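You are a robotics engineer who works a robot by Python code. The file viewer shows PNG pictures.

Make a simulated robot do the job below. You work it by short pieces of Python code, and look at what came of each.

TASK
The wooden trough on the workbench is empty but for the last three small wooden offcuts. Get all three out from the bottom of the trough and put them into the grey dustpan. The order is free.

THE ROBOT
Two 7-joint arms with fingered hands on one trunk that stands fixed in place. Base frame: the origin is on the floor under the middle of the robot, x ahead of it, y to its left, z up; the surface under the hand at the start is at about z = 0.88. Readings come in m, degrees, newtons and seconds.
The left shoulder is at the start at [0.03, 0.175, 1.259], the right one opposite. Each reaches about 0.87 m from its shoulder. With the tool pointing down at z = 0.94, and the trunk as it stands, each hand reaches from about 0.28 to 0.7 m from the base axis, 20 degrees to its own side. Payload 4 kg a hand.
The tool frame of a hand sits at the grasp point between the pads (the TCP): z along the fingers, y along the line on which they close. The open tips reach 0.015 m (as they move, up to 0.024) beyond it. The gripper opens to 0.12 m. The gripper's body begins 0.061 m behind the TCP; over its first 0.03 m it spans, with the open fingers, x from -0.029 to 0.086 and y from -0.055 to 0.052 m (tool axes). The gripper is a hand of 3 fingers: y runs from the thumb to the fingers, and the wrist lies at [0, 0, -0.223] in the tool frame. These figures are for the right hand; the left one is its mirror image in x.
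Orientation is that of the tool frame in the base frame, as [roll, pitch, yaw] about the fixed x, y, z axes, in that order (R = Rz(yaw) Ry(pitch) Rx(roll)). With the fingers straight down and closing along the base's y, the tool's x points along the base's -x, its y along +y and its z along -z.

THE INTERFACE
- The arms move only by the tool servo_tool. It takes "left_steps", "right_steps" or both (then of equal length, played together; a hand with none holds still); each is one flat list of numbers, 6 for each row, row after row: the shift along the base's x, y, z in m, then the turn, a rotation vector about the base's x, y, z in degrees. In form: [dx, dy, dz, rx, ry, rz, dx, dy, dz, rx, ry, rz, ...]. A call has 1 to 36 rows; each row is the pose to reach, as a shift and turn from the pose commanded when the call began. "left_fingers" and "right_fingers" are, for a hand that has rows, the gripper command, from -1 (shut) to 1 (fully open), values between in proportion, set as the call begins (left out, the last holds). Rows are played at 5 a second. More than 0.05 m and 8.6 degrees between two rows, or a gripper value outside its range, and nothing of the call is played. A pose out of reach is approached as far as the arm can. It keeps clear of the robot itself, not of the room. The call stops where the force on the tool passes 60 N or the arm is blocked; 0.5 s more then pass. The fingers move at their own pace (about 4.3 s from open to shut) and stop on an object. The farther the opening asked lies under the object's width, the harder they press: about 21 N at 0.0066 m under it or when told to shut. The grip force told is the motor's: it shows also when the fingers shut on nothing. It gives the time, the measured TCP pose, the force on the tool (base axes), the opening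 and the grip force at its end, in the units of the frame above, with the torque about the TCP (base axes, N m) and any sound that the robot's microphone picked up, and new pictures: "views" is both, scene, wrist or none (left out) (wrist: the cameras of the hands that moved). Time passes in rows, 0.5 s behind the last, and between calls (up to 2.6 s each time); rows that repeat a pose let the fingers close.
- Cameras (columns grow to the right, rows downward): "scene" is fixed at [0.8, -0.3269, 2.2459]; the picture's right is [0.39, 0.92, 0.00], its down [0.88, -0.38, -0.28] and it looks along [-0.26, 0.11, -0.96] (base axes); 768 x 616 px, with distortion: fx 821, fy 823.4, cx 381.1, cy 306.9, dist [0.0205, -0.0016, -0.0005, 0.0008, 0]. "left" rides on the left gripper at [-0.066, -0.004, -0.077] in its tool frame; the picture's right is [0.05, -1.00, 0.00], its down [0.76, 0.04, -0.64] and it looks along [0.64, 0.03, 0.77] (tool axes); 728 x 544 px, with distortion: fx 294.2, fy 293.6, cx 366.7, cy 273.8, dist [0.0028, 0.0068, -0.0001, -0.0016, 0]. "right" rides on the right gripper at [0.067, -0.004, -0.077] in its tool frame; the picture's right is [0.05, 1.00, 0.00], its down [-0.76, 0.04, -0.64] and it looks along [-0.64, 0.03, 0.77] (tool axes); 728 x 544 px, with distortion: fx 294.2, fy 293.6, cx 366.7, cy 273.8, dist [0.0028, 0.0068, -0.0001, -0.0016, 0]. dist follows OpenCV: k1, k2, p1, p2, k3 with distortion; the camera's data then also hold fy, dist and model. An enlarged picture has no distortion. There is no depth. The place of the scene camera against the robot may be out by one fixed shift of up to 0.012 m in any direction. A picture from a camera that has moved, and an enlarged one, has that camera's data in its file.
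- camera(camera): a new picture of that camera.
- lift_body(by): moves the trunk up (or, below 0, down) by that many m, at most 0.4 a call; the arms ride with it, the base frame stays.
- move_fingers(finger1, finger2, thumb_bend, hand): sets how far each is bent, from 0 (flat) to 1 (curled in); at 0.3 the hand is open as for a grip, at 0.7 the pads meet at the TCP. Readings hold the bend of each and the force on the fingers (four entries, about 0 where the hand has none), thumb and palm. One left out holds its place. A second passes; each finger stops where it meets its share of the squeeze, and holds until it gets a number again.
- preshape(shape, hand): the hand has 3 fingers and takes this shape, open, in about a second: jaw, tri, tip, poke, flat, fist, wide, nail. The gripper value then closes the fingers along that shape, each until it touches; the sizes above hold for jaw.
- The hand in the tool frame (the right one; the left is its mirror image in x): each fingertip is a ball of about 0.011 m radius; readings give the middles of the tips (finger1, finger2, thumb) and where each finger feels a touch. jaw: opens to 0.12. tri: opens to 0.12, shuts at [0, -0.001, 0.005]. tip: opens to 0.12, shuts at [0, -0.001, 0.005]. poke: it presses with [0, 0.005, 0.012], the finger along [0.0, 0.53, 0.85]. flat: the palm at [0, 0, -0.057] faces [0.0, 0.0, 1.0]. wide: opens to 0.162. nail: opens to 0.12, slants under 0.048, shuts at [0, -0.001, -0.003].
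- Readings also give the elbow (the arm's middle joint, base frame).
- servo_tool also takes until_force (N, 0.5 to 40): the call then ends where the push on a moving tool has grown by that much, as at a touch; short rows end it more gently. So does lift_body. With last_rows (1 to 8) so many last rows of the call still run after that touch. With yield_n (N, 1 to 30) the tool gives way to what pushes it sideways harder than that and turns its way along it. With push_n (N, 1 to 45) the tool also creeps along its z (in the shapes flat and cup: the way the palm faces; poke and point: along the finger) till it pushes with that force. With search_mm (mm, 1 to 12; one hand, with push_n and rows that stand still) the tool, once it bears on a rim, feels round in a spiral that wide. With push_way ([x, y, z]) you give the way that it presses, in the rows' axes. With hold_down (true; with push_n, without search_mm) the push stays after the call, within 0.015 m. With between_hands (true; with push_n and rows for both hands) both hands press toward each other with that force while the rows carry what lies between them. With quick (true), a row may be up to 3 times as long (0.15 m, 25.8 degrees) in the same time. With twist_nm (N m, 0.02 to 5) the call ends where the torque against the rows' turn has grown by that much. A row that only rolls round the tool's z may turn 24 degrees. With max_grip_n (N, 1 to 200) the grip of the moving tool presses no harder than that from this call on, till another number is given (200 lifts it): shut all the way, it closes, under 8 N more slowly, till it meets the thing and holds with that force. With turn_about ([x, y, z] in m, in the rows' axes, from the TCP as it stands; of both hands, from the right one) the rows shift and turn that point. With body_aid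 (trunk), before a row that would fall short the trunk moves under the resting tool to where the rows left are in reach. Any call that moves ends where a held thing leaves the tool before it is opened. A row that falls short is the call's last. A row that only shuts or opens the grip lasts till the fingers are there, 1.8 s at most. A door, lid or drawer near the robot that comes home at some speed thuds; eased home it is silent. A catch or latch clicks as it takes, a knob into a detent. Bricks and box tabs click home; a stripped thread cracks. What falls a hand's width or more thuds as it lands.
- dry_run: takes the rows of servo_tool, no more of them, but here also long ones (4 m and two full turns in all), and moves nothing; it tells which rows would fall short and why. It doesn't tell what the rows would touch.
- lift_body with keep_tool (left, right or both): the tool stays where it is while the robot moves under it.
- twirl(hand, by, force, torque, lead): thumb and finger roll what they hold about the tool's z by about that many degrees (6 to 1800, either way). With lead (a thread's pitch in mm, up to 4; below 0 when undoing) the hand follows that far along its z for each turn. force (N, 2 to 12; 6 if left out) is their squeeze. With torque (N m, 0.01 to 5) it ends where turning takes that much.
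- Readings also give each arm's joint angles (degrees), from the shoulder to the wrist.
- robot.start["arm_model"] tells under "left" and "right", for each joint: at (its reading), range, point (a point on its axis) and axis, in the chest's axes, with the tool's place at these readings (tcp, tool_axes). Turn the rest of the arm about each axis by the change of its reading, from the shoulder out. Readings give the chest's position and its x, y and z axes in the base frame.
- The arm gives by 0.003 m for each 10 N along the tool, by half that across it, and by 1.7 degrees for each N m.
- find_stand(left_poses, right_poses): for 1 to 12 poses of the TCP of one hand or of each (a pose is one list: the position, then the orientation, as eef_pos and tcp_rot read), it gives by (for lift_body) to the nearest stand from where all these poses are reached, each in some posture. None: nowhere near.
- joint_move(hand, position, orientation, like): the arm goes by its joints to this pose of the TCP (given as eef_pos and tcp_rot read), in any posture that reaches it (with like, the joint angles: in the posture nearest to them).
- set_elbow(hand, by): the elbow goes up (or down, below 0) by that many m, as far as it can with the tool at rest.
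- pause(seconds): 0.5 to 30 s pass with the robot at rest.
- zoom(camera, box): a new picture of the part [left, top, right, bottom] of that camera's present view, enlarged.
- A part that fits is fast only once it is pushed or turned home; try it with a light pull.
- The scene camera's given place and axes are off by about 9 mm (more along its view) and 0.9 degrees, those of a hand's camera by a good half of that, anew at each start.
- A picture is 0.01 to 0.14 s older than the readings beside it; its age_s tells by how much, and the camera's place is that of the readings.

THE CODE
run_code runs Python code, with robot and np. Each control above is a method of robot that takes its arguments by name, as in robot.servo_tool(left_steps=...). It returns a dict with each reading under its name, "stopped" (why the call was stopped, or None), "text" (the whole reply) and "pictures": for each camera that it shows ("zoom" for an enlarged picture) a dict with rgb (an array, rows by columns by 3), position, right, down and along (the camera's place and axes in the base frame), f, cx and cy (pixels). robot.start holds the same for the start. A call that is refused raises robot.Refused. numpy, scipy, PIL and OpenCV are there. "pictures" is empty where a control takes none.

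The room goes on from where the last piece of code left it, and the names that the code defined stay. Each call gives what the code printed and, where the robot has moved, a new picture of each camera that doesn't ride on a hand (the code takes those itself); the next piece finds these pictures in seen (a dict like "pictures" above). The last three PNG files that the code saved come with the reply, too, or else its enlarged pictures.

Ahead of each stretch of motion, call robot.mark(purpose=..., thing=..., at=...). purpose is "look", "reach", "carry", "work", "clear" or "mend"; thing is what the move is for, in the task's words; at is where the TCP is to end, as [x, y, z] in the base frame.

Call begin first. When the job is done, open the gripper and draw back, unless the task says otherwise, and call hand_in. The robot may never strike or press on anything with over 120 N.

Request:
begin()

```text
The code runs in /workdir/runs/start0.
t: 0.0
left_eef_pos: [0.4966, 0.1507, 1.2048]
left_tcp_rot: [180.0, 0.0, -179.9]
left_ft_force: [0.5, -0.4, -0.8]
left_wrist_torque: [-0.01, -0.02, -0.02]
left_opening: 0.1201
left_finger_force: 0.2
left_shape: jaw
left_bend: [0.3, 0.3, 0.3]
left_finger forces: [0.1, 0.1, 0.0, 0.0, 0.0, 0.0]
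left_fingertips: [[-0.0155, 0.0713, 0.0053], [0.0146, 0.0708, 0.0046], [0.0005, -0.0721, 0.0029]]
left_joint angles: [-14.1, 25.3, -5.2, 96.6, -20.0, 62.4, 109.4]
left_elbow: [0.2, 0.2351, 1.5398]
right_eef_pos: [0.4505, -0.2276, 1.2224]
right_tcp_rot: [179.9, -0.1, -179.8]
right_ft_force: [-0.4, 0.9, 0.9]
right_wrist_torque: [-0.03, -0.04, 0.03]
right_opening: 0.1198
right_finger_force: 0.0
right_shape: jaw
right_bend: [0.3, 0.3, 0.3]
right_finger forces: [0.0, 0.0, 0.0, 0.1, 0.0, 0.0]
right_fingertips: [[0.0156, 0.07, 0.005], [-0.015, 0.0698, 0.005], [-0.0005, -0.0721, 0.0032]]
right_joint angles: [-5.4, 14.2, -3.5, 104.7, -21.7, 62.9, -78.0]
right_elbow: [0.146, -0.2737, 1.5591]
trunk travel left (down, up): [-0.321, 0.219]
chest position: [0.0167, -0.0007, 1.2601]
chest axes: [[0.9999, -0.0001, -0.0127], [0.0001, 1.0, 0.0008], [0.0127, -0.0008, 0.9999]]
at 0 s; pictures: scene
```

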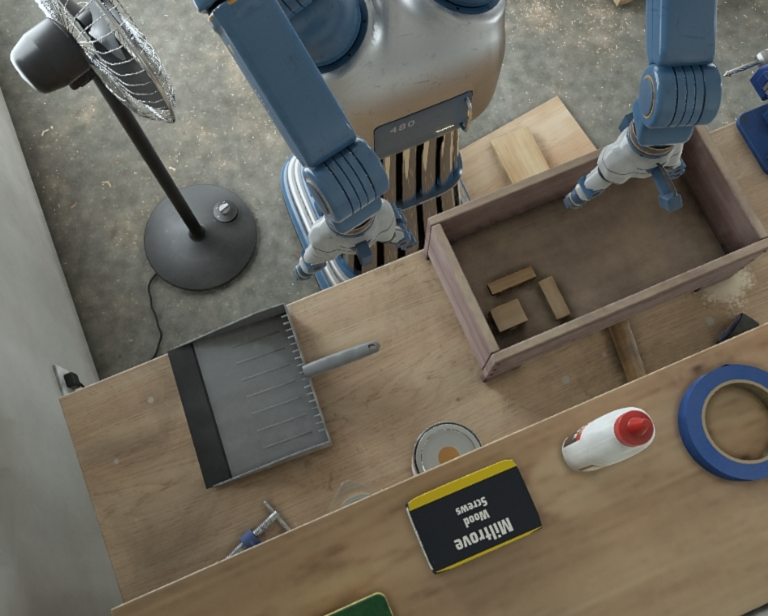

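```python
from PIL import Image
import json
print(robot.start.keys())
print(robot.start["arm_model"])
def save(p,name):
    Image.fromarray(p['rgb']).save(name)
z=robot.zoom(camera="scene",box=[410,190,630,390]); pz=z['pictures']['zoom']
print({k:v for k,v in pz.items() if k!='rgb'}, pz['rgb'].shape)
save(pz,'z.png')
l=robot.camera(camera="left")['pictures']['left']; save(l,'l.png')
r=robot.camera(camera="right")['pictures']['right']; save(r,'r.png')
print({k:v for k,v in l.items() if k!='rgb'})
print({k:v for k,v in r.items() if k!='rgb'})
s=robot.start['pictures']['scene']
print({k:v for k,v in s.items() if k!='rgb'})
```

```text
dict_keys(['stopped', 'text', 't', 'left_eef_pos', 'left_tcp_rot', 'left_ft_force', 'left_wrist_torque', 'left_opening', 'left_finger_force', 'left_shape', 'left_bend', 'left_finger forces', 'left_fingertips', 'left_joint angles', 'left_elbow', 'right_eef_pos', 'right_tcp_rot', 'right_ft_force', 'right_wrist_torque', 'right_opening', 'right_finger_force', 'right_shape', 'right_bend', 'right_finger forces', 'right_fingertips', 'right_joint angles', 'right_elbow', 'trunk travel left (down, up)', 'chest position', 'chest axes', 'pictures', 'arm_model'])
{'left': {'at': [-14.14, 25.29, -5.19, 96.62, -19.98, 62.37, 109.38], 'range': [[-129.0, 129.0], [-84.0, 118.0], [-147.0, 147.0], [2.0, 147.0], [-164.0, 164.0], [-115.0, 115.0], [-172.0, 172.0]], 'point': [[0.0159, 0.121, -0.1513], [0.014, 0.176, -0.001], [0.0542, 0.1972, 0.0879], [0.1805, 0.237, 0.2829], [0.2819, 0.2147, 0.2698], [0.4589, 0.1535, 0.1773], [0.4606, 0.1533, 0.1073]], 'axis': [[-0.0119, 0.3436, 0.9391], [0.2486, 0.9106, -0.3301], [-0.4029, -0.2127, -0.8902], [0.1678, 0.939, -0.3003], [-0.8473, 0.2931, 0.4429], [0.3298, 0.944, 0.0064], [-0.0241, 0.0016, 0.9997]], 'slides': [False, False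, False, False, False, False, False], 'tcp': [0.4643, 0.1531, -0.0453], 'tool_axes': [[-0.9997, -0.0021, -0.0241], [-0.002, 1.0, -0.0017], [0.0241, -0.0016, -0.9997]]}, 'right': {'at': [-5.4, 14.23, -3.46, 104.71, -21.68, 62.86, -77.96], 'range': [[-129.0, 129.0], [-84.0, 118.0], [-147.0, 147.0], [2.0, 147.0], [-164.0, 164.0], [-115.0, 115.0], [-172.0, 172.0]], 'point': [[0.0159, -0.1193, -0.1511], [0.014, -0.1741, -0.0008], [0.0373, -0.205, 0.0913], [0.1265, -0.2731, 0.2985], [0.2301, -0.2644, 0.286], [0.4141, -0.2251, 0.1951], [0.4158, -0.2251, 0.1251]], 'axis': [[0.0119, 0.3422, -0.9396], [-0.0985, 0.9355, 0.3395], [0.2331, -0.3099, 0.9218], [-0.0399, 0.944, 0.3275], [0.8806, 0.1881, -0.435], [-0.2115, 0.9774, -0.0055], [0.0244, -0.0004, -0.9997]], 'slides': [False, False, False, False, False, False, False], 'tcp': [0.4195, -0.2252, -0.0274], 'tool_axes': [[-0.9997, -0.003, -0.0244], [-0.003, 1.0, -0.0004], [0.0244, -0.0004, -0.9997]]}}
{'position': array([ 0.8   , -0.3269,  2.2459]), 'right': array([0.3923, 0.9198, 0.    ]), 'down': array([ 0.8827, -0.3765, -0.2812]), 'along': array([-0.2586,  0.1103, -0.9597]), 'f': 2530.6, 'cx': -43.3, 'cy': 358.9, 'age_s': 0.047} (614, 768, 3)
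{'position': array([0.5606, 0.1471, 1.2819]), 'right': array([-5.190e-02, -9.986e-01,  2.000e-04]), 'down': array([-0.7638,  0.0398,  0.6442]), 'along': array([-0.6434,  0.0333, -0.7648]), 'f': 294.2, 'cx': 366.7, 'cy': 273.8, 'fy': 293.6, 'dist': array([ 0.0028,  0.0068, -0.0001, -0.0016,  0.    ]), 'model': 'radial', 'age_s': 0.025}
{'position': array([ 0.3846, -0.2294,  1.3   ]), 'right': array([-0.0567,  0.9984,  0.0018]), 'down': array([0.7641, 0.0422, 0.6437]), 'along': array([ 0.6426,  0.0378, -0.7652]), 'f': 294.2, 'cx': 366.7, 'cy': 273.8, 'fy': 293.6, 'dist': array([ 0.0028,  0.0068, -0.0001, -0.0016,  0.    ]), 'model': 'radial', 'age_s': 0.052}
{'position': array([ 0.8   , -0.3269,  2.2459]), 'right': array([0.3923, 0.9198, 0.    ]), 'down': array([ 0.8827, -0.3765, -0.2812]), 'along': array([-0.2586,  0.1103, -0.9597]), 'f': 821.0, 'cx': 381.1, 'cy': 306.9, 'fy': 823.4, 'dist': array([ 0.0205, -0.0016, -0.0005,  0.0008,  0.    ]), 'model': 'radial', 'age_s': 0.047}
at 0 s; pictures: z.png, l.png, r.png
```

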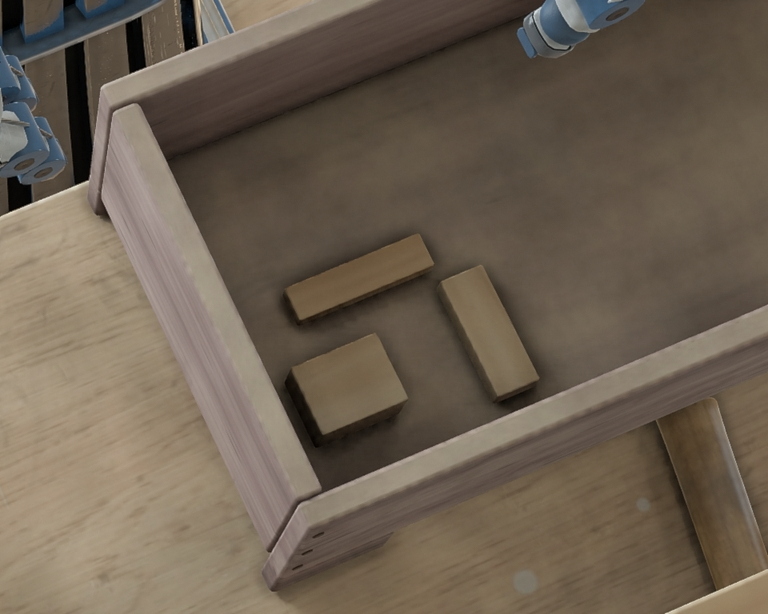

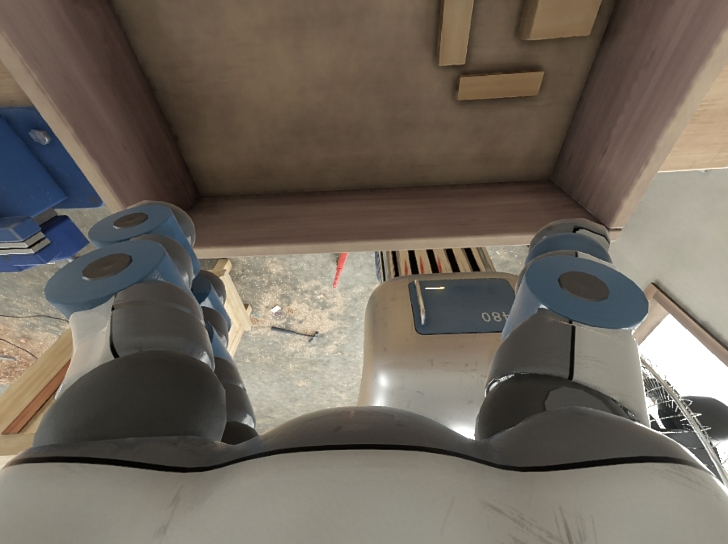

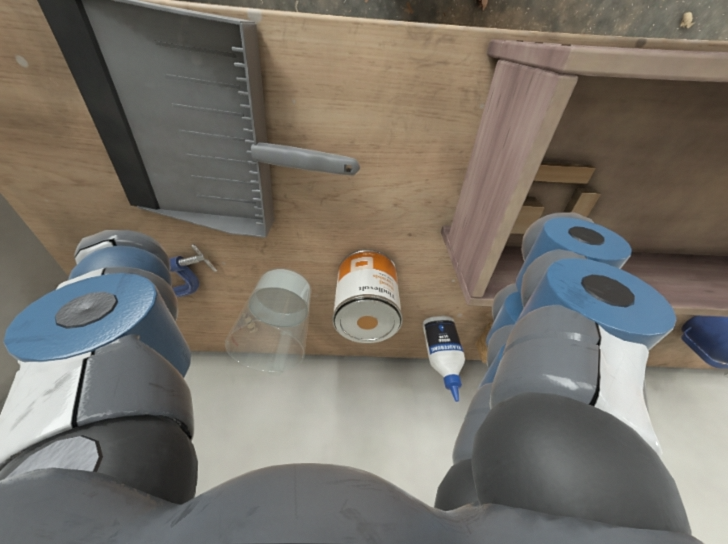

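```python
import cv2
from scipy.spatial.transform import Rotation as Rot
def ray(p,u,v):
    if 'dist' in p:
        K=np.array([[p['f'],0,p['cx']],[0,p.get('fy',p['f']),p['cy']],[0,0,1]])
        x,y=cv2.undistortPoints(np.array([[[u,v]]],float),K,np.array(p['dist']))[0,0]
    else:
        x=(u-p['cx'])/p['f']; y=(v-p['cy'])/p['f']
    d=np.array(p['along'])+x*np.array(p['right'])+y*np.array(p['down'])
    return np.array(p['position']),d/np.linalg.norm(d)
def onz(p,u,v,z):
    o,d=ray(p,u,v); return o+d*(z-o[2])/d[2]
def tri(*obs):
    A=np.zeros((3,3));b=np.zeros(3);rs=[]
    for p,u,v in obs:
        o,d=ray(p,u,v);M=np.eye(3)-np.outer(d,d);A+=M;b+=M@o;rs.append((o,M))
    X=np.linalg.solve(A,b)
    return X.round(4),[round(float(np.linalg.norm(M@(X-o))),4) for o,M in rs]
def proj(p,X):
    X=np.atleast_2d(X)-np.array(p['position'])
    c=np.stack([X@p['right'],X@p['down'],X@p['along']],1)
    K=np.array([[p['f'],0,p['cx']],[0,p.get('fy',p['f']),p['cy']],[0,0,1]])
    return cv2.projectPoints(c,np.zeros(3),np.zeros(3),K,np.array(p.get('dist',np.zeros(5))))[0][:,0]
np.set_printoptions(precision=4,suppress=True)
s0,l0,r0,pz0=s,l,r,pz
lz=robot.zoom(camera="left",box=[410,0,690,250])['pictures']['zoom'];save(lz,'lz.png')
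rz=robot.zoom(camera="right",box=[420,20,728,330])['pictures']['zoom'];save(rz,'rz.png')
sz=robot.zoom(camera="scene",box=[400,90,768,400])['pictures']['zoom'];save(sz,'sz.png')
print(lz['rgb'].shape,rz['rgb'].shape,sz['rgb'].shape)
```

```text
(543, 728, 3) (543, 728, 3) (614, 768, 3)
at 0 s; pictures: lz.png, rz.png, sz.png
```

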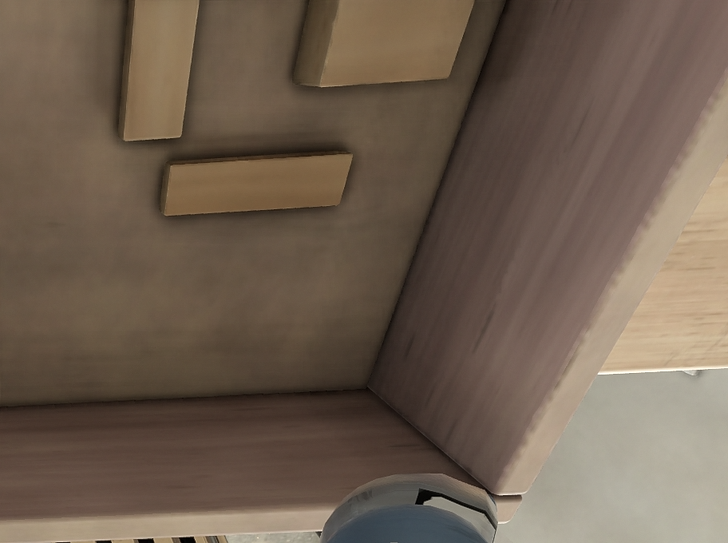

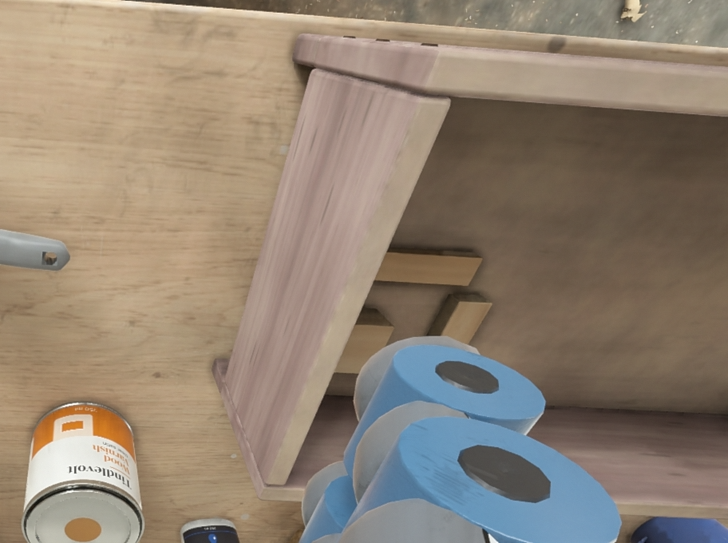

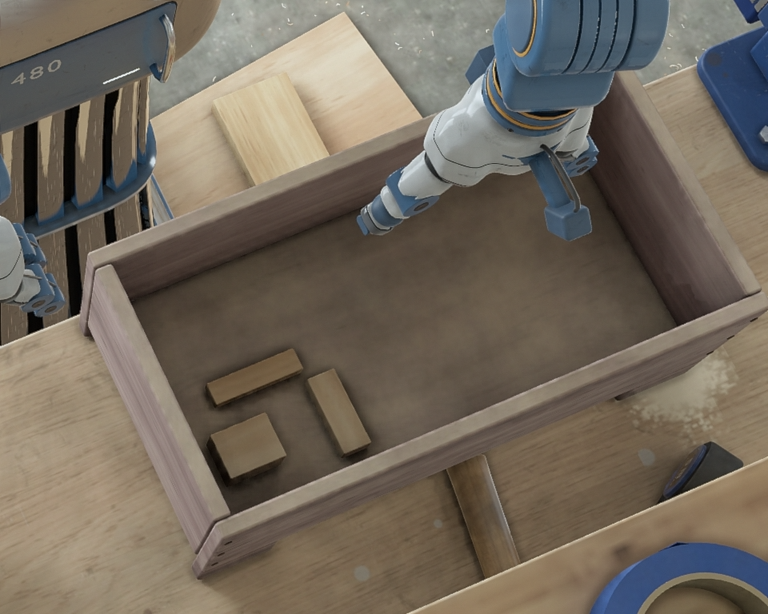

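```python
print('A')
print(tri((pz,285,289),(lz,339,205)))
print(tri((pz,420,233),(lz,164,215),(rz,482,258)), tri((lz,164,215),(rz,482,258)))
print(tri((pz,434,264),(lz,169,165),(rz,469,285)), tri((lz,169,165),(rz,469,285)))
print(tri((pz,299,320),(lz,353,153)))
print('B')
print(tri((pz,440,281),(lz,182,137),(rz,460,301)),tri((lz,182,137),(rz,460,301)))
print(tri((pz,483,265),(lz,124,140),(rz,492,303)),tri((lz,124,140),(rz,492,303)))
print('C')
print(tri((pz,291,369),(lz,449,78)))
print(tri((pz,376,334),(lz,320,86),(rz,393,326)),tri((lz,320,86),(rz,393,326)))
print('trough top inner near -y corner')
print(tri((pz,138,103),(lz,497,493),(rz,450,98)),tri((lz,497,493),(rz,450,98)))
print('far -y top inner',tri((pz,321,490),(rz,285,485)))
print('near bottom outer',tri((pz,96,214),(rz,295,62)))
print('far bottom outer',tri((pz,272,591),(rz,214,370)))
for z in (0.89,0.9,0.91,0.92): print(z,onz(lz,369,388,z),onz(l,200,195,z),onz(sz,679,325,z),onz(pz,170,158,z))
```

```text
A
(array([ 0.4973, -0.0061,  0.9742]), [0.0071, 0.0071])
(array([0.4955, 0.0647, 0.9515]), [0.0177, 0.006, 0.0128]) (array([0.5   , 0.0582, 0.9415]), [0.0014, 0.0014])
(array([0.5144, 0.0648, 0.9525]), [0.0168, 0.0057, 0.0123]) (array([0.5193, 0.059 , 0.9422]), [0.0013, 0.0013])
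(array([ 0.5155, -0.0061,  0.9742]), [0.007, 0.007])
B
(array([0.5248, 0.0619, 0.9566]), [0.0168, 0.0054, 0.0127]) (array([0.5298, 0.0559, 0.9461]), [0.0014, 0.0014])
(array([0.5253, 0.0866, 0.9559]), [0.0173, 0.0055, 0.0128]) (array([0.5301, 0.0804, 0.9457]), [0.0015, 0.0015])
C
(array([ 0.5397, -0.025 ,  0.9898]), [0.0054, 0.0054])
(array([0.54  , 0.0143, 0.9698]), [0.0162, 0.0042, 0.0135]) (array([0.5453, 0.0073, 0.9588]), [0.002, 0.002])
trough top inner near -y corner
(array([ 0.4008, -0.0654,  1.0485]), [0.0171, 0.0075, 0.0109]) (array([ 0.4041, -0.0737,  1.0423]), [0.0001, 0.0001])
far -y top inner (array([ 0.6142, -0.068 ,  1.0588]), [0.0135, 0.0135])
near bottom outer (array([ 0.3969, -0.0805,  0.9016]), [0.0145, 0.0145])
far bottom outer (array([ 0.6269, -0.0804,  0.8986]), [0.0138, 0.0138])
0.89 [ 0.3868 -0.0971  0.89  ] [0.3891 0.392  0.89  ] [0.5829 0.4211 0.89  ] [ 0.3724 -0.012   0.89  ]
0.9 [ 0.3913 -0.0909  0.9   ] [0.3935 0.3858 0.9   ] [0.5845 0.4156 0.9   ] [ 0.3756 -0.0143  0.9   ]
0.91 [ 0.3957 -0.0847  0.91  ] [0.3979 0.3795 0.91  ] [0.5861 0.4101 0.91  ] [ 0.3787 -0.0166  0.91  ]
0.92 [ 0.4001 -0.0784  0.92  ] [0.4023 0.3733 0.92  ] [0.5877 0.4046 0.92  ] [ 0.3819 -0.0189  0.92  ]
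at 0 s; pictures: none, as the robot has not moved
```

```python
def Z(cam,box,name):
    p=robot.zoom(camera=cam,box=box)['pictures']['zoom'];save(p,name);return p
sd=Z("scene",[140,280,420,504],'sd.png')
rd=Z("right",[20,0,400,284],'rd.png')
so=Z("scene",[465,250,593,352],'so.png')
```

```text
at 0 s; pictures: sd.png, rd.png, so.png
```

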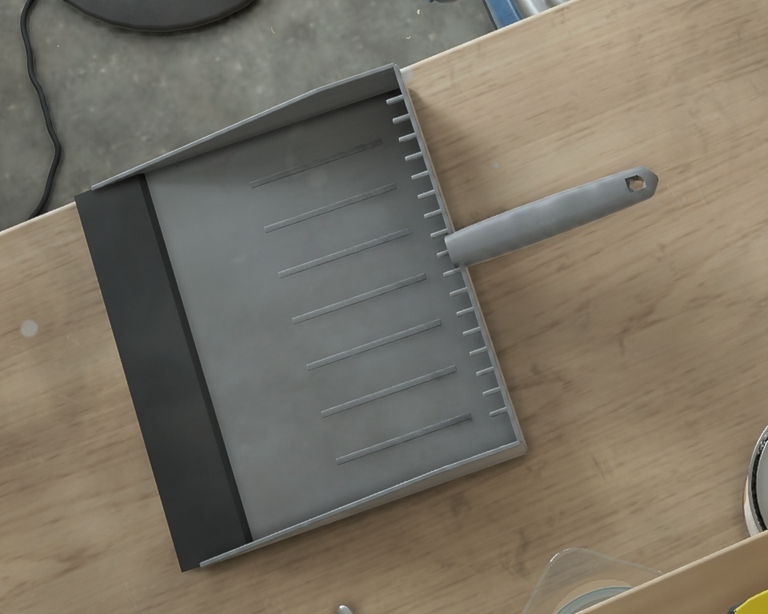

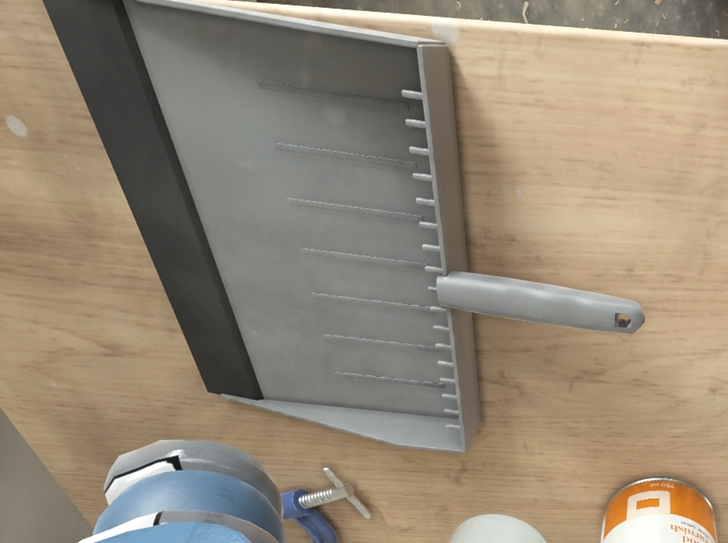

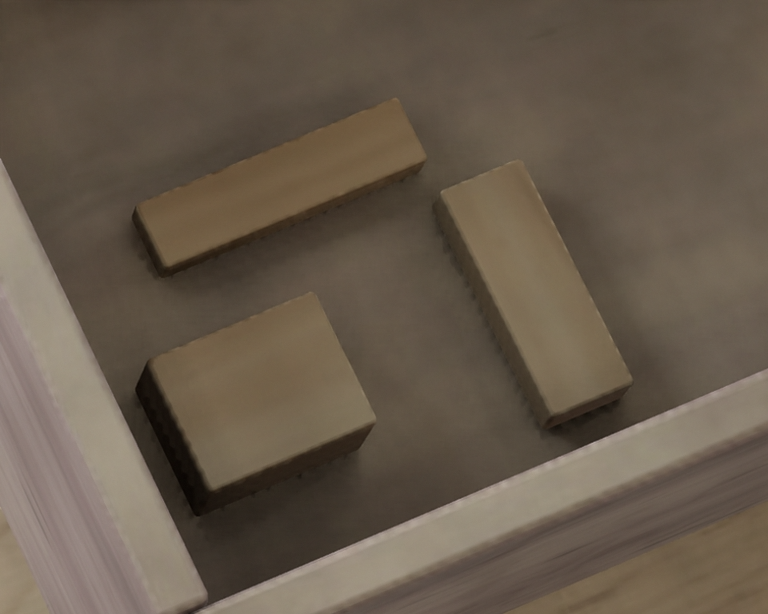

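```python
sl=Z("scene",[555,120,695,232],'sl.png')
sr=Z("scene",[285,190,425,302],'sr.png')
lo=Z("left",[425,0,625,150],'lo.png')
def Rm(rpy): return Rot.from_euler('xyz',rpy,degrees=True).as_matrix()
st=robot.start
for h,p in (('left',sl),('right',sr)):
    T=np.array(st[h+'_fingertips'])@Rm(st[h+'_tcp_rot']).T+st[h+'_eef_pos']
    print(h,T,proj(p,T))
print(proj(sl,l0['position']),proj(sr,r0['position']))
```

```text
left [[0.512  0.222  1.1995]
 [0.4819 0.2215 1.2002]
 [0.4962 0.0786 1.2019]] [[600.8343 362.4296]
 [542.6682 261.7124]
 [ 65.1295 512.6374]]
right [[ 0.4346 -0.1576  1.2175]
 [ 0.4652 -0.1577  1.2175]
 [ 0.4512 -0.2997  1.2191]] [[577.7954 242.4649]
 [627.3345 351.2479]
 [ 60.1845 517.4068]]
[[533.5115 507.531 ]] [[205.3433  36.547 ]]
at 0 s; pictures: sl.png, sr.png, lo.png
```

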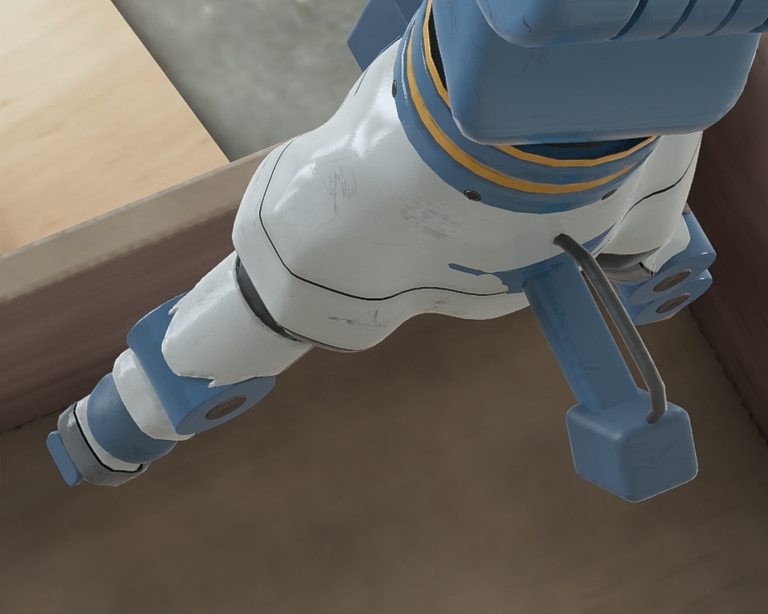

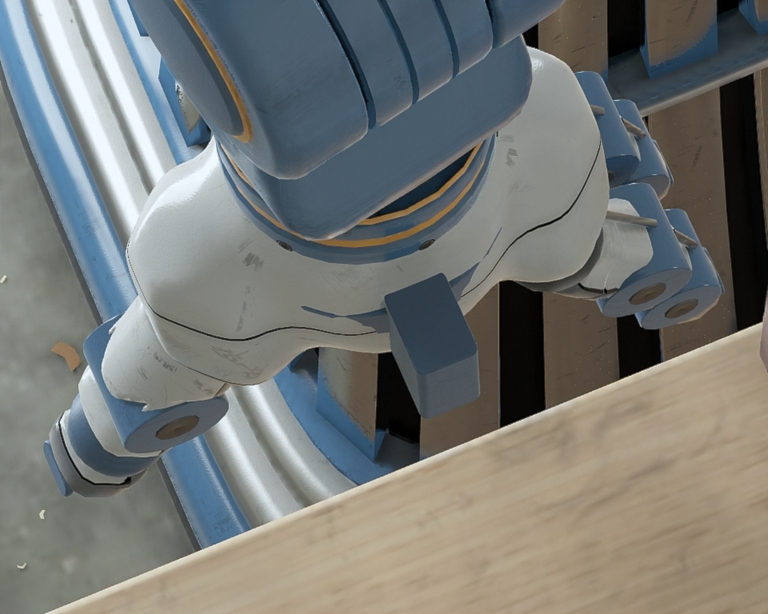

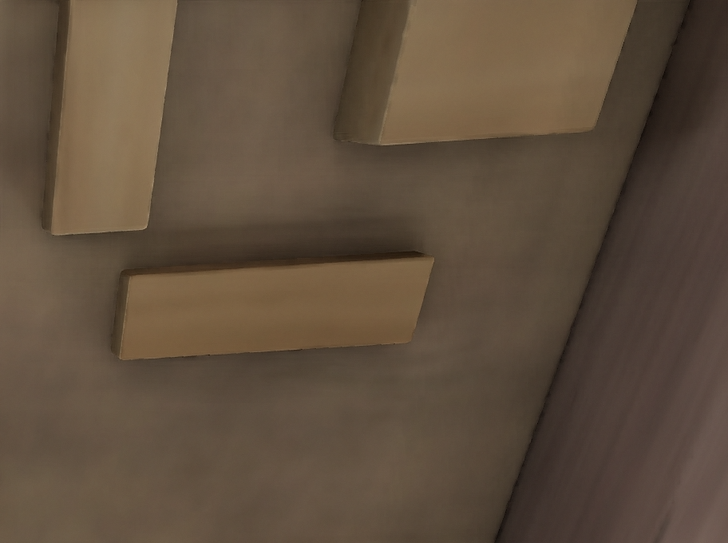

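```python
from scipy.optimize import least_squares
def camname(p):
    return p['cam']
for p in (s0,pz,sz,sd,so,sl,sr): p['cam']='s'
for p in (l0,lz,lo): p['cam']='l'
for p in (r0,rz,rd): p['cam']='r'
def corr(p,c):
    B=np.stack([p['right'],p['down'],p['along']],1)
    B2=B@Rot.from_rotvec(c[3:]).as_matrix()
    q=dict(p);q['position']=np.array(p['position'])+B@c[:3];q['right'],q['down'],q['along']=B2.T
    return q
pts={
'A_n-':[(so,136,205),(lo,410,342)],
'A_n+':[(so,397,97),(lo,120,359),(rz,482,258)],
'A_f+':[(so,426,159),(lo,129,275),(rz,469,285)],
'A_f-':[(so,164,268),(lo,435,257)],
'B_n-':[(so,441,192),(lo,148,229),(rz,460,301)],
'B_n+':[(so,521,159),(lo,52,235),(rz,492,303)],
'C_n-':[(so,148,361),(lo,594,130)],
'C_n+':[(so,315,291),(lo,381,145),(rz,393,326)],
'T_top_n':[(pz,138,103),(lz,497,493),(rz,450,98)],
'T_top_f':[(pz,321,490),(rz,285,485)],
'T_bot_n':[(pz,96,214),(rz,295,62)],
'T_bot_f':[(pz,272,591),(rz,214,370)],
'D_hole':[(sd,637,183),(rd,623,320)],
'D_back_n':[(sd,397,66),(rd,419,44)],
'D_back_f':[(sd,523,444),(rd,464,450)],
'D_lip_f':[(sd,182,571),(rd,207,392)],
'spot':[(sd,29,328),(rd,16,126)],
'lthumb':[(sl,108,452)],'rthumb':[(sr,103,460)],
}
known={'lthumb':np.array([0.4962,0.0786,1.2019]),'rthumb':np.array([0.4512,-0.2997,1.2191])}
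zk={'spot':0.88,'D_lip_f':0.881,'T_bot_n':0.88,'T_bot_f':0.88}
samez=[['A_n-','A_n+','A_f+','A_f-'],['B_n-','B_n+'],['C_n-','C_n+'],['T_top_n','T_top_f'],['spot','D_lip_f','T_bot_n','T_bot_f'],['D_back_n','D_back_f']]
def BA():
    names=list(pts)
    X0=[known[n] if n in known else tri(*pts[n])[0] for n in names]
    def f(x):
        C={'s':x[:6],'l':x[6:12],'r':x[12:18]};X=dict(zip(names,x[18:].reshape(-1,3)));res=[]
        res+=list(C['s'][:3]/[0.009,0.009,0.012])+list(C['s'][3:]/np.radians(0.7))
        for k in 'lr': res+=list(C[k][:3]/0.003)+list(C[k][3:]/np.radians(0.35))
        for n in names:
            for p,u,v in pts[n]:
                o,d=ray(corr(p,C[p['cam']]),u,v);e=X[n]-o;res+=list((e-d*(d@e))/(0.0015 if n.startswith('T_bot') else 0.0006))
            if n in known: res+=list((X[n]-known[n])/0.003)
            if n in zk: res.append((X[n][2]-zk[n])/0.008)
        for g in samez:
            zz=np.array([X[n][2] for n in g]);res+=list((zz-zz.mean())/0.001)
        return np.array(res)
    sol=least_squares(f,np.r_[np.zeros(18),np.ravel(X0)])
    x=sol.x
    return {'s':x[:6],'l':x[6:12],'r':x[12:18]},dict(zip(names,x[18:].reshape(-1,3))),sol.cost
C,X,cost=BA();print(cost)
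for k in C: print(k,C[k][:3],np.degrees(C[k][3:]))
for n in X: print(n,X[n])
def cc(p): return corr(p,C[p['cam']])
```

```text
14.480817112102901
s [-0.0039  0.     -0.0025] [-0.8424 -0.4738  0.0619]
l [-0.0006  0.0033 -0.0021] [-0.1435  0.065   0.2093]
r [ 0.0059 -0.0011  0.0017] [ 0.2991  0.0157 -0.203 ]
A_n- [ 0.4959 -0.0216  0.9447]
A_n+ [0.4962 0.0579 0.9448]
A_f+ [0.5155 0.0582 0.945 ]
A_f- [ 0.5153 -0.0221  0.9446]
B_n- [0.5261 0.056  0.9484]
B_n+ [0.5262 0.0804 0.9481]
C_n- [ 0.5411 -0.0417  0.9632]
C_n+ [0.5411 0.0076 0.963 ]
T_top_n [ 0.4018 -0.073   1.0477]
T_top_f [ 0.6194 -0.0729  1.0485]
T_bot_n [ 0.3993 -0.085   0.8801]
T_bot_f [ 0.6345 -0.0849  0.8799]
D_hole [ 0.5169 -0.238   0.9376]
D_back_n [ 0.3886 -0.3439  0.9239]
D_back_f [ 0.6311 -0.3595  0.9236]
D_lip_f [ 0.6161 -0.5745  0.88  ]
spot [ 0.442  -0.6116  0.8796]
lthumb [0.4967 0.0757 1.2006]
rthumb [ 0.452  -0.3029  1.2187]
at 0 s; pictures: none, as the robot has not moved
```

```python
print('B far',onz(cc(so),633,381,0.948),onz(cc(so),551,418,0.948))
print('C far',onz(cc(so),376,420,0.963),onz(cc(so),210,492,0.963))
for z in (0.925,0.93,0.935):
    print(z,'floor corner',onz(cc(lz),369,388,z),onz(cc(l0),200,195,z),onz(cc(sz),679,325,z),onz(cc(pz),170,158,z),'Cbot',onz(cc(lo),335,137,z),onz(cc(so),199,515,z),'Abot',onz(cc(lo),111,349,z))
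print('rim',[onz(cc(sz),u,v,1.048) for u,v in [(745,294),(762,292),(216,521),(224,536),(88,255),(636,72)]])
print('dustpan floor',[onz(cc(sd),u,v,0.883) for u,v in [(76,197),(146,175),(252,540),(182,571),(400,90),(330,300)]])
print('handle',onz(cc(sd),450,250,0.93),onz(cc(sd),658,182,0.938))
for z in (1.1,1.2,1.3,1.4,1.5): print('shelf edge',z,onz(cc(s0),112,608,z),onz(cc(s0),767,323,z))
print('can top',tri((cc(s0),448,456),(cc(r0),367,322)))
print('glass',onz(cc(r0),280,290,0.88))
print('wall',onz(cc(r0),400,358,0.88))
```

```text
B far [0.5952 0.0806 0.948 ] [0.5957 0.0555 0.948 ]
C far [0.5802 0.0077 0.963 ] [ 0.5807 -0.0417  0.963 ]
0.925 floor corner [ 0.3976 -0.0785  0.925 ] [0.4013 0.3721 0.925 ] [0.6018 0.375  0.925 ] [ 0.3976 -0.0434  0.925 ] Cbot [0.541  0.0035 0.925 ] [ 0.5789 -0.0387  0.925 ] Abot [0.4953 0.0557 0.925 ]
0.93 floor corner [ 0.3999 -0.0753  0.93  ] [0.4035 0.369  0.93  ] [0.6026 0.3724 0.93  ] [ 0.3992 -0.0445  0.93  ] Cbot [0.5413 0.0055 0.93  ] [ 0.5797 -0.0398  0.93  ] Abot [0.4962 0.0569 0.93  ]
0.935 floor corner [ 0.4021 -0.0722  0.935 ] [0.4057 0.3659 0.935 ] [0.6033 0.3697 0.935 ] [ 0.4007 -0.0456  0.935 ] Cbot [0.5416 0.0075 0.935 ] [ 0.5806 -0.0409  0.935 ] Abot [0.497  0.0582 0.935 ]
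rim [array([0.618, 0.369, 1.048]), array([0.6217, 0.3819, 1.048 ]), array([ 0.62  , -0.0851,  1.048 ]), array([ 0.6327, -0.0844,  1.048 ]), array([ 0.3872, -0.0868,  1.048 ]), array([0.4171, 0.3843, 1.048 ])]
dustpan floor [array([ 0.3765, -0.5578,  0.883 ]), array([ 0.3804, -0.5131,  0.883 ]), array([ 0.6156, -0.5296,  0.883 ]), array([ 0.6163, -0.5741,  0.883 ]), array([ 0.3915, -0.3478,  0.883 ]), array([ 0.4989, -0.4356,  0.883 ])]
handle [ 0.5092 -0.3556  0.93  ] [ 0.5213 -0.2263  0.938 ]
shelf edge 1.1 [ 0.7408 -0.7014  1.1   ] [0.7417 0.283  1.1   ]
shelf edge 1.2 [ 0.7459 -0.6691  1.2   ] [0.7467 0.2295 1.2   ]
shelf edge 1.3 [ 0.751  -0.6368  1.3   ] [0.7518 0.1761 1.3   ]
shelf edge 1.4 [ 0.7561 -0.6046  1.4   ] [0.7568 0.1226 1.4   ]
shelf edge 1.5 [ 0.7612 -0.5723  1.5   ] [0.7618 0.0692 1.5   ]
can top (array([ 0.7293, -0.2028,  0.9987]), [0.0003, 0.0003])
glass [ 0.7827 -0.3679  0.88  ]
wall [ 0.9931 -0.1062  0.88  ]
at 0 s; pictures: none, as the robot has not moved
```

```python
sl2=Z("scene",[580,80,708,182],'sl2.png')
def toolray(p,u,v,h,mirror):
    o,d=ray(cc(p),u,v);R=Rm(st[h+'_tcp_rot']);o=R.T@(o-st[h+'_eef_pos']);d=R.T@d
    if mirror:o[0]*=-1;d[0]*=-1
    return o,d
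for uv in [(426,374),(478,352),(424,418),(479,397),(385,295),(443,273)]:
    o,d=toolray(sr,*uv,'right',False)
    print(uv,[ (o+d*(z-o[2])/d[2]) for z in (-0.09,-0.11,-0.13,-0.15)])
print(robot.find_stand(right_poses=[[0.561,0.068,0.945,180,0,180],[0.561,-0.017,0.96,180,0,90],[0.506,0.018,0.945,180,0,90],[0.561,0.068,1.1,180,0,180],[0.5,-0.43,0.9,180,0,180],[0.5,-0.43,0.9,180,0,90]])['text'])
```

```text
(426, 374) [array([-0.0424, -0.0055, -0.09  ]), array([-0.0489, -0.0076, -0.11  ]), array([-0.0554, -0.0097, -0.13  ]), array([-0.0619, -0.0117, -0.15  ])]
(478, 352) [array([-0.0423,  0.0069, -0.09  ]), array([-0.0488,  0.0046, -0.11  ]), array([-0.0553,  0.0023, -0.13  ]), array([-0.0618, -0.0001, -0.15  ])]
(424, 418) [array([-0.0516, -0.0099, -0.09  ]), array([-0.0579, -0.0118, -0.11  ]), array([-0.0642, -0.0138, -0.13  ]), array([-0.0705, -0.0158, -0.15  ])]
(479, 397) [array([-0.0519,  0.0031, -0.09  ]), array([-0.0582,  0.0008, -0.11  ]), array([-0.0645, -0.0014, -0.13  ]), array([-0.0708, -0.0037, -0.15  ])]
(385, 295) [array([-0.0219, -0.0067, -0.09  ]), array([-0.0289, -0.0087, -0.11  ]), array([-0.0358, -0.0108, -0.13  ]), array([-0.0427, -0.0128, -0.15  ])]
(443, 273) [array([-0.0223,  0.0071, -0.09  ]), array([-0.0292,  0.0047, -0.11  ]), array([-0.0361,  0.0024, -0.13  ]), array([-0.0431,  0.    , -0.15  ])]
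by: -0.1
at 0 s; pictures: scene, sl2.png
```

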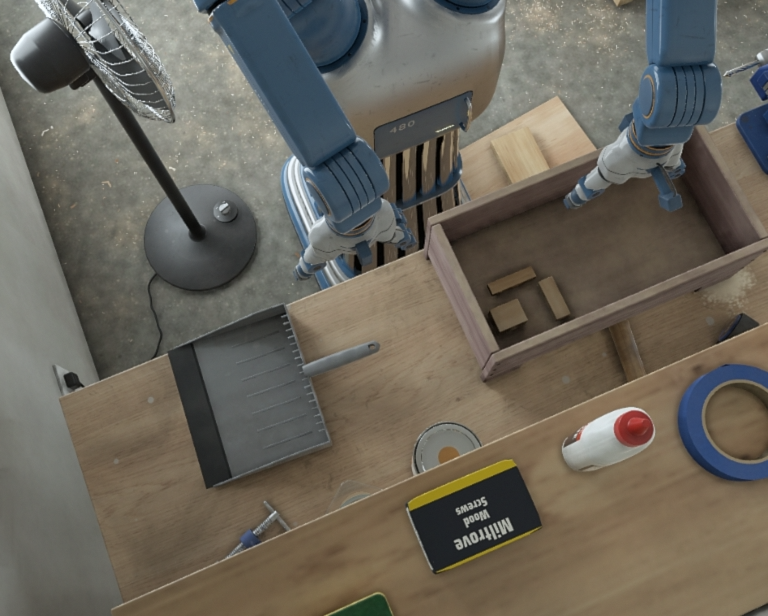

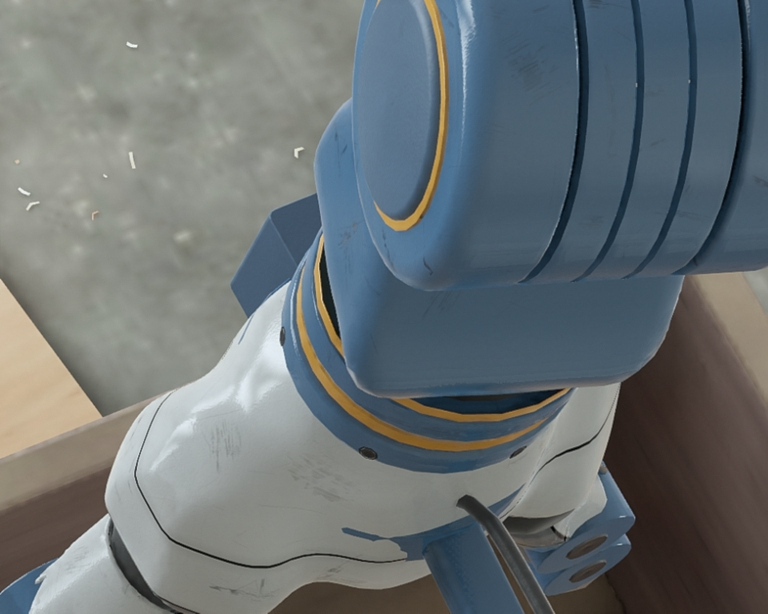

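```python
def tri2(rs):
    A=np.zeros((3,3));b=np.zeros(3)
    for o,d in rs: M=np.eye(3)-np.outer(d,d);A+=M;b+=M@o
    X=np.linalg.solve(A,b);return X,[np.linalg.norm(np.cross(X-o,d)) for o,d in rs]
print(tri2([toolray(sr,426,374,'right',False),toolray(sl2|{'cam':'s'},272,212,'left',True)]))
print(tri2([toolray(sr,424,418,'right',False),toolray(sl2|{'cam':'s'},231,286,'left',True)]))
p0=np.array(st['right_eef_pos'])
for name,tgt,rz_ in [('B',[0.561,0.068,0.945],0),('C',[0.561,-0.017,0.96],-90),('A',[0.506,0.018,0.945],-90),('D',[0.5,-0.43,0.9],0),('D',[0.5,-0.43,0.9],-90),('D',[0.56,-0.43,0.9],-90)]:
    d=np.array(tgt)-p0
    rows=[0,0,0,0,0,0, d[0],d[1],1.1-p0[2],0,0,rz_, *d,0,0,rz_]
    lrows=[-0.05,0.18,0.0,0,0,0]*3
    print(name,robot.dry_run(right_steps=[float(v) for v in rows],left_steps=lrows)['text'])
    print(robot.find_stand(right_poses=[[*tgt,180,0,180+rz_]])['text'])
```

```text
(array([-0.048 , -0.0073, -0.1071]), [np.float64(4.789868313858176e-05), np.float64(4.7898683138588484e-05)])
(array([-0.0473, -0.0084, -0.0766]), [np.float64(0.00017996559763846945), np.float64(0.0001799655976385127)])
B every row is in reach
left fingertips at the last pose, as now bent (base frame): [[0.458, 0.403, 1.198], [0.428, 0.403, 1.198], [0.443, 0.26, 1.201]]
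right fingertips at the last pose, as now bent (base frame): [[0.544, 0.14, 0.94], [0.574, 0.14, 0.94], [0.559, -0.002, 0.942]]
by: -0.1
C every row is in reach
left fingertips at the last pose, as now bent (base frame): [[0.458, 0.403, 1.198], [0.428, 0.403, 1.198], [0.443, 0.26, 1.201]]
right fingertips at the last pose, as now bent (base frame): [[0.629, 0.0, 0.955], [0.629, -0.03, 0.955], [0.487, -0.016, 0.957]]
by: 0.0
A every row is in reach
left fingertips at the last pose, as now bent (base frame): [[0.458, 0.403, 1.198], [0.428, 0.403, 1.198], [0.443, 0.26, 1.201]]
right fingertips at the last pose, as now bent (base frame): [[0.574, 0.035, 0.94], [0.574, 0.005, 0.94], [0.432, 0.019, 0.942]]
by: -0.1
D every row is in reach
left fingertips at the last pose, as now bent (base frame): [[0.458, 0.403, 1.198], [0.428, 0.403, 1.198], [0.443, 0.26, 1.201]]
right fingertips at the last pose, as now bent (base frame): [[0.483, -0.358, 0.895], [0.513, -0.358, 0.895], [0.498, -0.5, 0.897]]
by: -0.1
D every row is in reach
left fingertips at the last pose, as now bent (base frame): [[0.458, 0.403, 1.198], [0.428, 0.403, 1.198], [0.443, 0.26, 1.201]]
right fingertips at the last pose, as now bent (base frame): [[0.568, -0.413, 0.895], [0.568, -0.443, 0.895], [0.426, -0.429, 0.897]]
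by: -0.1
D every row is in reach
left fingertips at the last pose, as now bent (base frame): [[0.458, 0.403, 1.198], [0.428, 0.403, 1.198], [0.443, 0.26, 1.201]]
right fingertips at the last pose, as now bent (base frame): [[0.628, -0.413, 0.895], [0.628, -0.443, 0.895], [0.486, -0.429, 0.897]]
by: -0.1
at 0 s; pictures: scene
```

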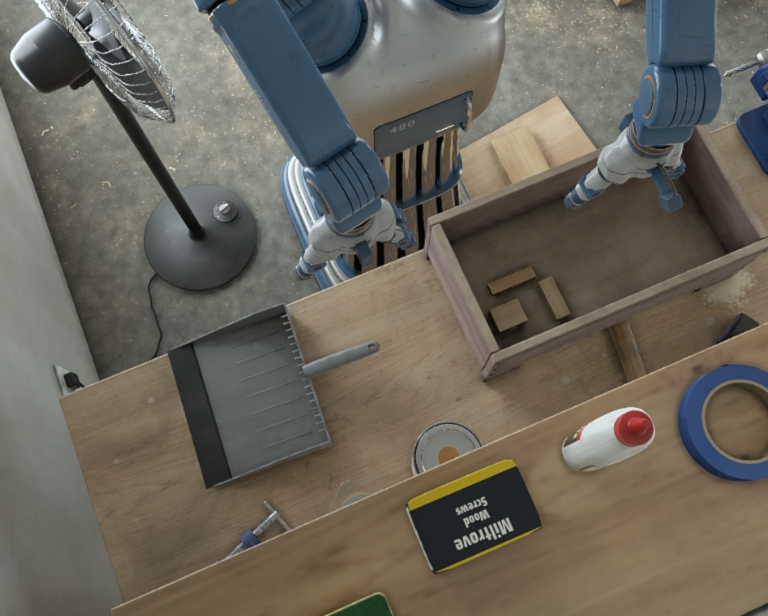

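```python
from math import comb
last=st
def pose(h='right'): return np.array(last[h+'_eef_pos']),Rot.from_euler('xyz',last[h+'_tcp_rot'],degrees=True)
def ease(n):
    t=np.arange(1,n+1)/n; return 0.5-0.5*np.cos(np.pi*t)
def bez(P,m=200):
    P=np.array(P,float);k=len(P)-1;t=np.linspace(0,1,m)[:,None]
    return sum(comb(k,i)*t**i*(1-t)**(k-i)*P[i] for i in range(k+1))
def rows_from(curve,n,Rt=None,h='right',rwin=(0,1),s=None):
    p,R=pose(h);L=np.r_[0,np.cumsum(np.linalg.norm(np.diff(curve,axis=0),axis=1))]
    if s is None: s=ease(n)
    P=np.stack([np.interp(s*L[-1],L,curve[:,i]) for i in range(3)],1)
    rv=np.zeros(3) if Rt is None else (Rt*R.inv()).as_rotvec(degrees=True)
    w=np.clip((s-rwin[0])/(rwin[1]-rwin[0]),0,1)
    rows=np.c_[P-p,w[:,None]*rv]
    D=np.diff(np.r_[np.zeros((1,6)),rows],axis=0)
    print('rows',n,'max step',np.linalg.norm(D[:,:3],axis=1).max().round(4),np.linalg.norm(D[:,3:],axis=1).max().round(2))
    return rows
def fl(r): return [float(v) for v in np.ravel(r)]
def show(r):
    global last
    last=r
    print('stopped',r['stopped'],'t',r['t'])
    for k in r:
        if k.startswith('right_') or 'sound' in k: print(k,r[k])
    for k,p in r['pictures'].items(): p['cam']=k[0]
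def gv(o): return o/0.06-1
def RD(yaw): return Rot.from_euler('xyz',[180,0,yaw],degrees=True)
p,R=pose()
rr=rows_from(bez([p,[0.51,-0.07,1.21],[0.561,0.068,1.19],[0.561,0.068,1.01]]),15,RD(180))
e=np.r_[ease(8),np.ones(7)]
lr=np.c_[e[:,None]*np.array([-0.02,0.16,0]),np.zeros((15,3))]
print(robot.dry_run(right_steps=fl(rr),left_steps=fl(lr))['text'])
robot.mark(purpose="reach",thing="first wooden offcut in the trough",at=[0.561,0.068,0.945])
show(robot.preshape(shape="nail",hand="right"))
show(robot.servo_tool(right_steps=fl(rr),left_steps=fl(lr),right_fingers=gv(0.037),views="wrist"))
r1=last['pictures']['right'];save(r1,'r1.png');l1=last['pictures']['left'];save(l1,'l1.png')
print(last['text'])
```

```text
rows 15 max step 0.0451 0.03
every row is in reach
left fingertips at the last pose, as now bent (base frame): [[0.488, 0.383, 1.198], [0.458, 0.383, 1.198], [0.473, 0.24, 1.201]]
right fingertips at the last pose, as now bent (base frame): [[0.544, 0.14, 1.005], [0.574, 0.14, 1.005], [0.559, -0.002, 1.007]]
stopped None t 0.9
right_eef_pos [0.4503, -0.2271, 1.2233]
right_tcp_rot [179.9, -0.1, -179.8]
right_ft_force [0.0, 0.1, 0.7]
right_wrist_torque [-0.01, 0.03, 0.0]
right_opening 0.1198
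right_finger_force 0.1
right_shape nail
right_bend [0.3, 0.3, 0.3]
right_finger forces [0.0, 0.0, 0.0, 0.1, 0.0, 0.0]
right_fingertips [[0.0156, 0.07, 0.005], [-0.015, 0.0698, 0.005], [-0.0005, -0.0721, 0.0032]]
right_joint angles [-5.4, 14.1, -3.5, 105.0, -21.7, 62.7, -78.0]
right_elbow [0.1466, -0.2759, 1.5565]
stopped None t 5.1
right_eef_pos [0.5577, 0.0693, 1.0088]
right_tcp_rot [179.9, -0.2, -179.8]
right_ft_force [0.4, 0.4, -0.4]
right_wrist_torque [-0.05, 0.02, 0.0]
right_opening 0.0373
right_finger_force 0.1
right_shape nail
right_bend [0.63, 0.63, 0.5]
right_finger forces [0.0, 0.0, 0.0, 0.1, 0.0, 0.0]
right_fingertips [[0.0148, 0.0292, -0.004], [-0.0153, 0.0282, -0.0034], [0.0001, -0.0308, -0.0053]]
right_joint angles [-23.4, 67.3, 0.2, 69.4, -23.6, 53.4, -50.9]
right_elbow [0.3261, -0.0881, 1.393]
t: 5.1
left_eef_pos: [0.472, 0.3117, 1.2044]
left_tcp_rot: [180.0, 0.0, -179.9]
left_ft_force: [0.1, -0.7, 0.0]
left_wrist_torque: [-0.01, -0.01, -0.03]
left_opening: 0.1201
left_finger_force: 0.1
left_shape: jaw
left_bend: [0.3, 0.3, 0.3]
left_finger forces: [0.0, 0.0, 0.1, 0.1, 0.0, 0.1]
left_fingertips: [[-0.0155, 0.0713, 0.0053], [0.0146, 0.0708, 0.0046], [0.0005, -0.0721, 0.0029]]
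left_joint angles: [1.1, 17.8, -10.4, 97.3, -18.6, 61.8, 87.5]
left_elbow: [0.1652, 0.2928, 1.5468]
right_eef_pos: [0.5577, 0.0693, 1.0088]
right_tcp_rot: [179.9, -0.2, -179.8]
right_ft_force: [0.4, 0.4, -0.4]
right_wrist_torque: [-0.05, 0.02, 0.0]
right_opening: 0.0373
right_finger_force: 0.1
right_shape: nail
right_bend: [0.63, 0.63, 0.5]
right_finger forces: [0.0, 0.0, 0.0, 0.1, 0.0, 0.0]
right_fingertips: [[0.0148, 0.0292, -0.004], [-0.0153, 0.0282, -0.0034], [0.0001, -0.0308, -0.0053]]
right_joint angles: [-23.4, 67.3, 0.2, 69.4, -23.6, 53.4, -50.9]
right_elbow: [0.3261, -0.0881, 1.393]
left joints allow a turn about the tool's z of: [280.0, -90.0]
right joints allow a turn about the tool's z of: [260.0, -130.0]
trunk travel left (down, up): [-0.321, 0.219]
chest position: [0.0182, -0.0003, 1.2601]
chest axes: [[0.9999, 0.0002, -0.014], [-0.0001, 1.0, 0.0006], [0.014, -0.0006, 0.9999]]
at 5 s; pictures: scene, r1.png, l1.png
```

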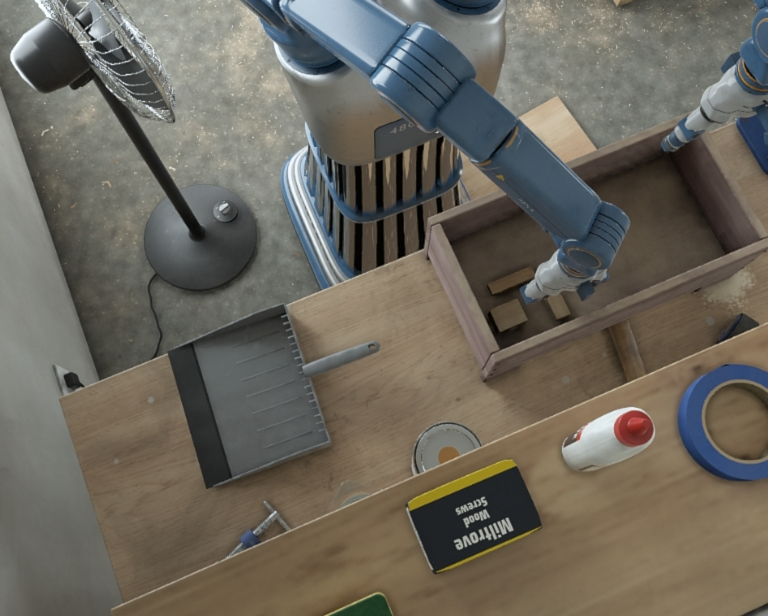

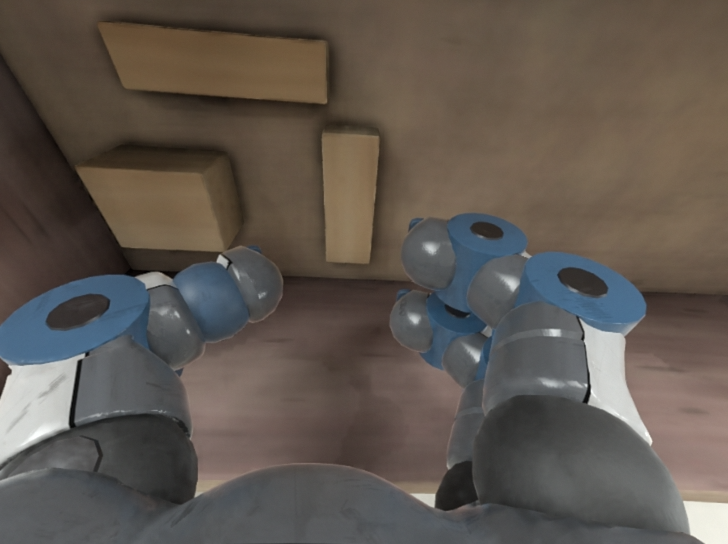

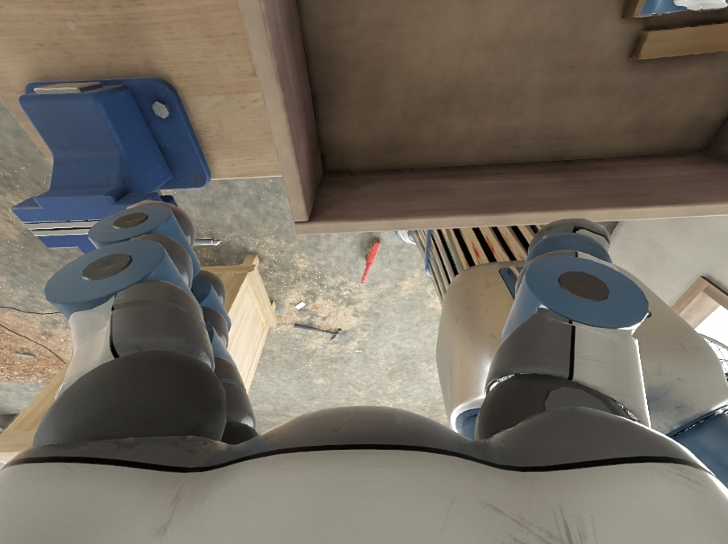

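```python
ra=Z("right",[60,10,420,280],'ra.png');ra['cam']='r'
rb=Z("right",[200,170,500,394],'rb.png');rb['cam']='r'
def tips():
    p,R=pose();return R.apply(np.array(last['right_fingertips']))+p
print(proj(rb,tips()),proj(cc(rb),tips()))
for n in X:
    if n[0] in 'ABC': print(n,proj(cc(ra),X[n]))
```

```text
[[633.3744 198.912 ]
 [574.9992 354.8616]
 [169.4578 273.8045]] [[590.2753 211.1251]
 [538.4657 368.0054]
 [120.5506 285.1807]]
A_n- [[90.359  27.2691]]
A_n+ [[535.7244  63.1079]]
A_f+ [[539.5993 182.8149]]
A_f- [[136.8718 154.1459]]
B_n- [[528.8688 242.4819]]
B_n+ [[643.5048 250.0202]]
C_n- [[ 37.692  310.8087]]
C_n+ [[286.5428 324.8012]]
at 5 s; pictures: ra.png, rb.png
```

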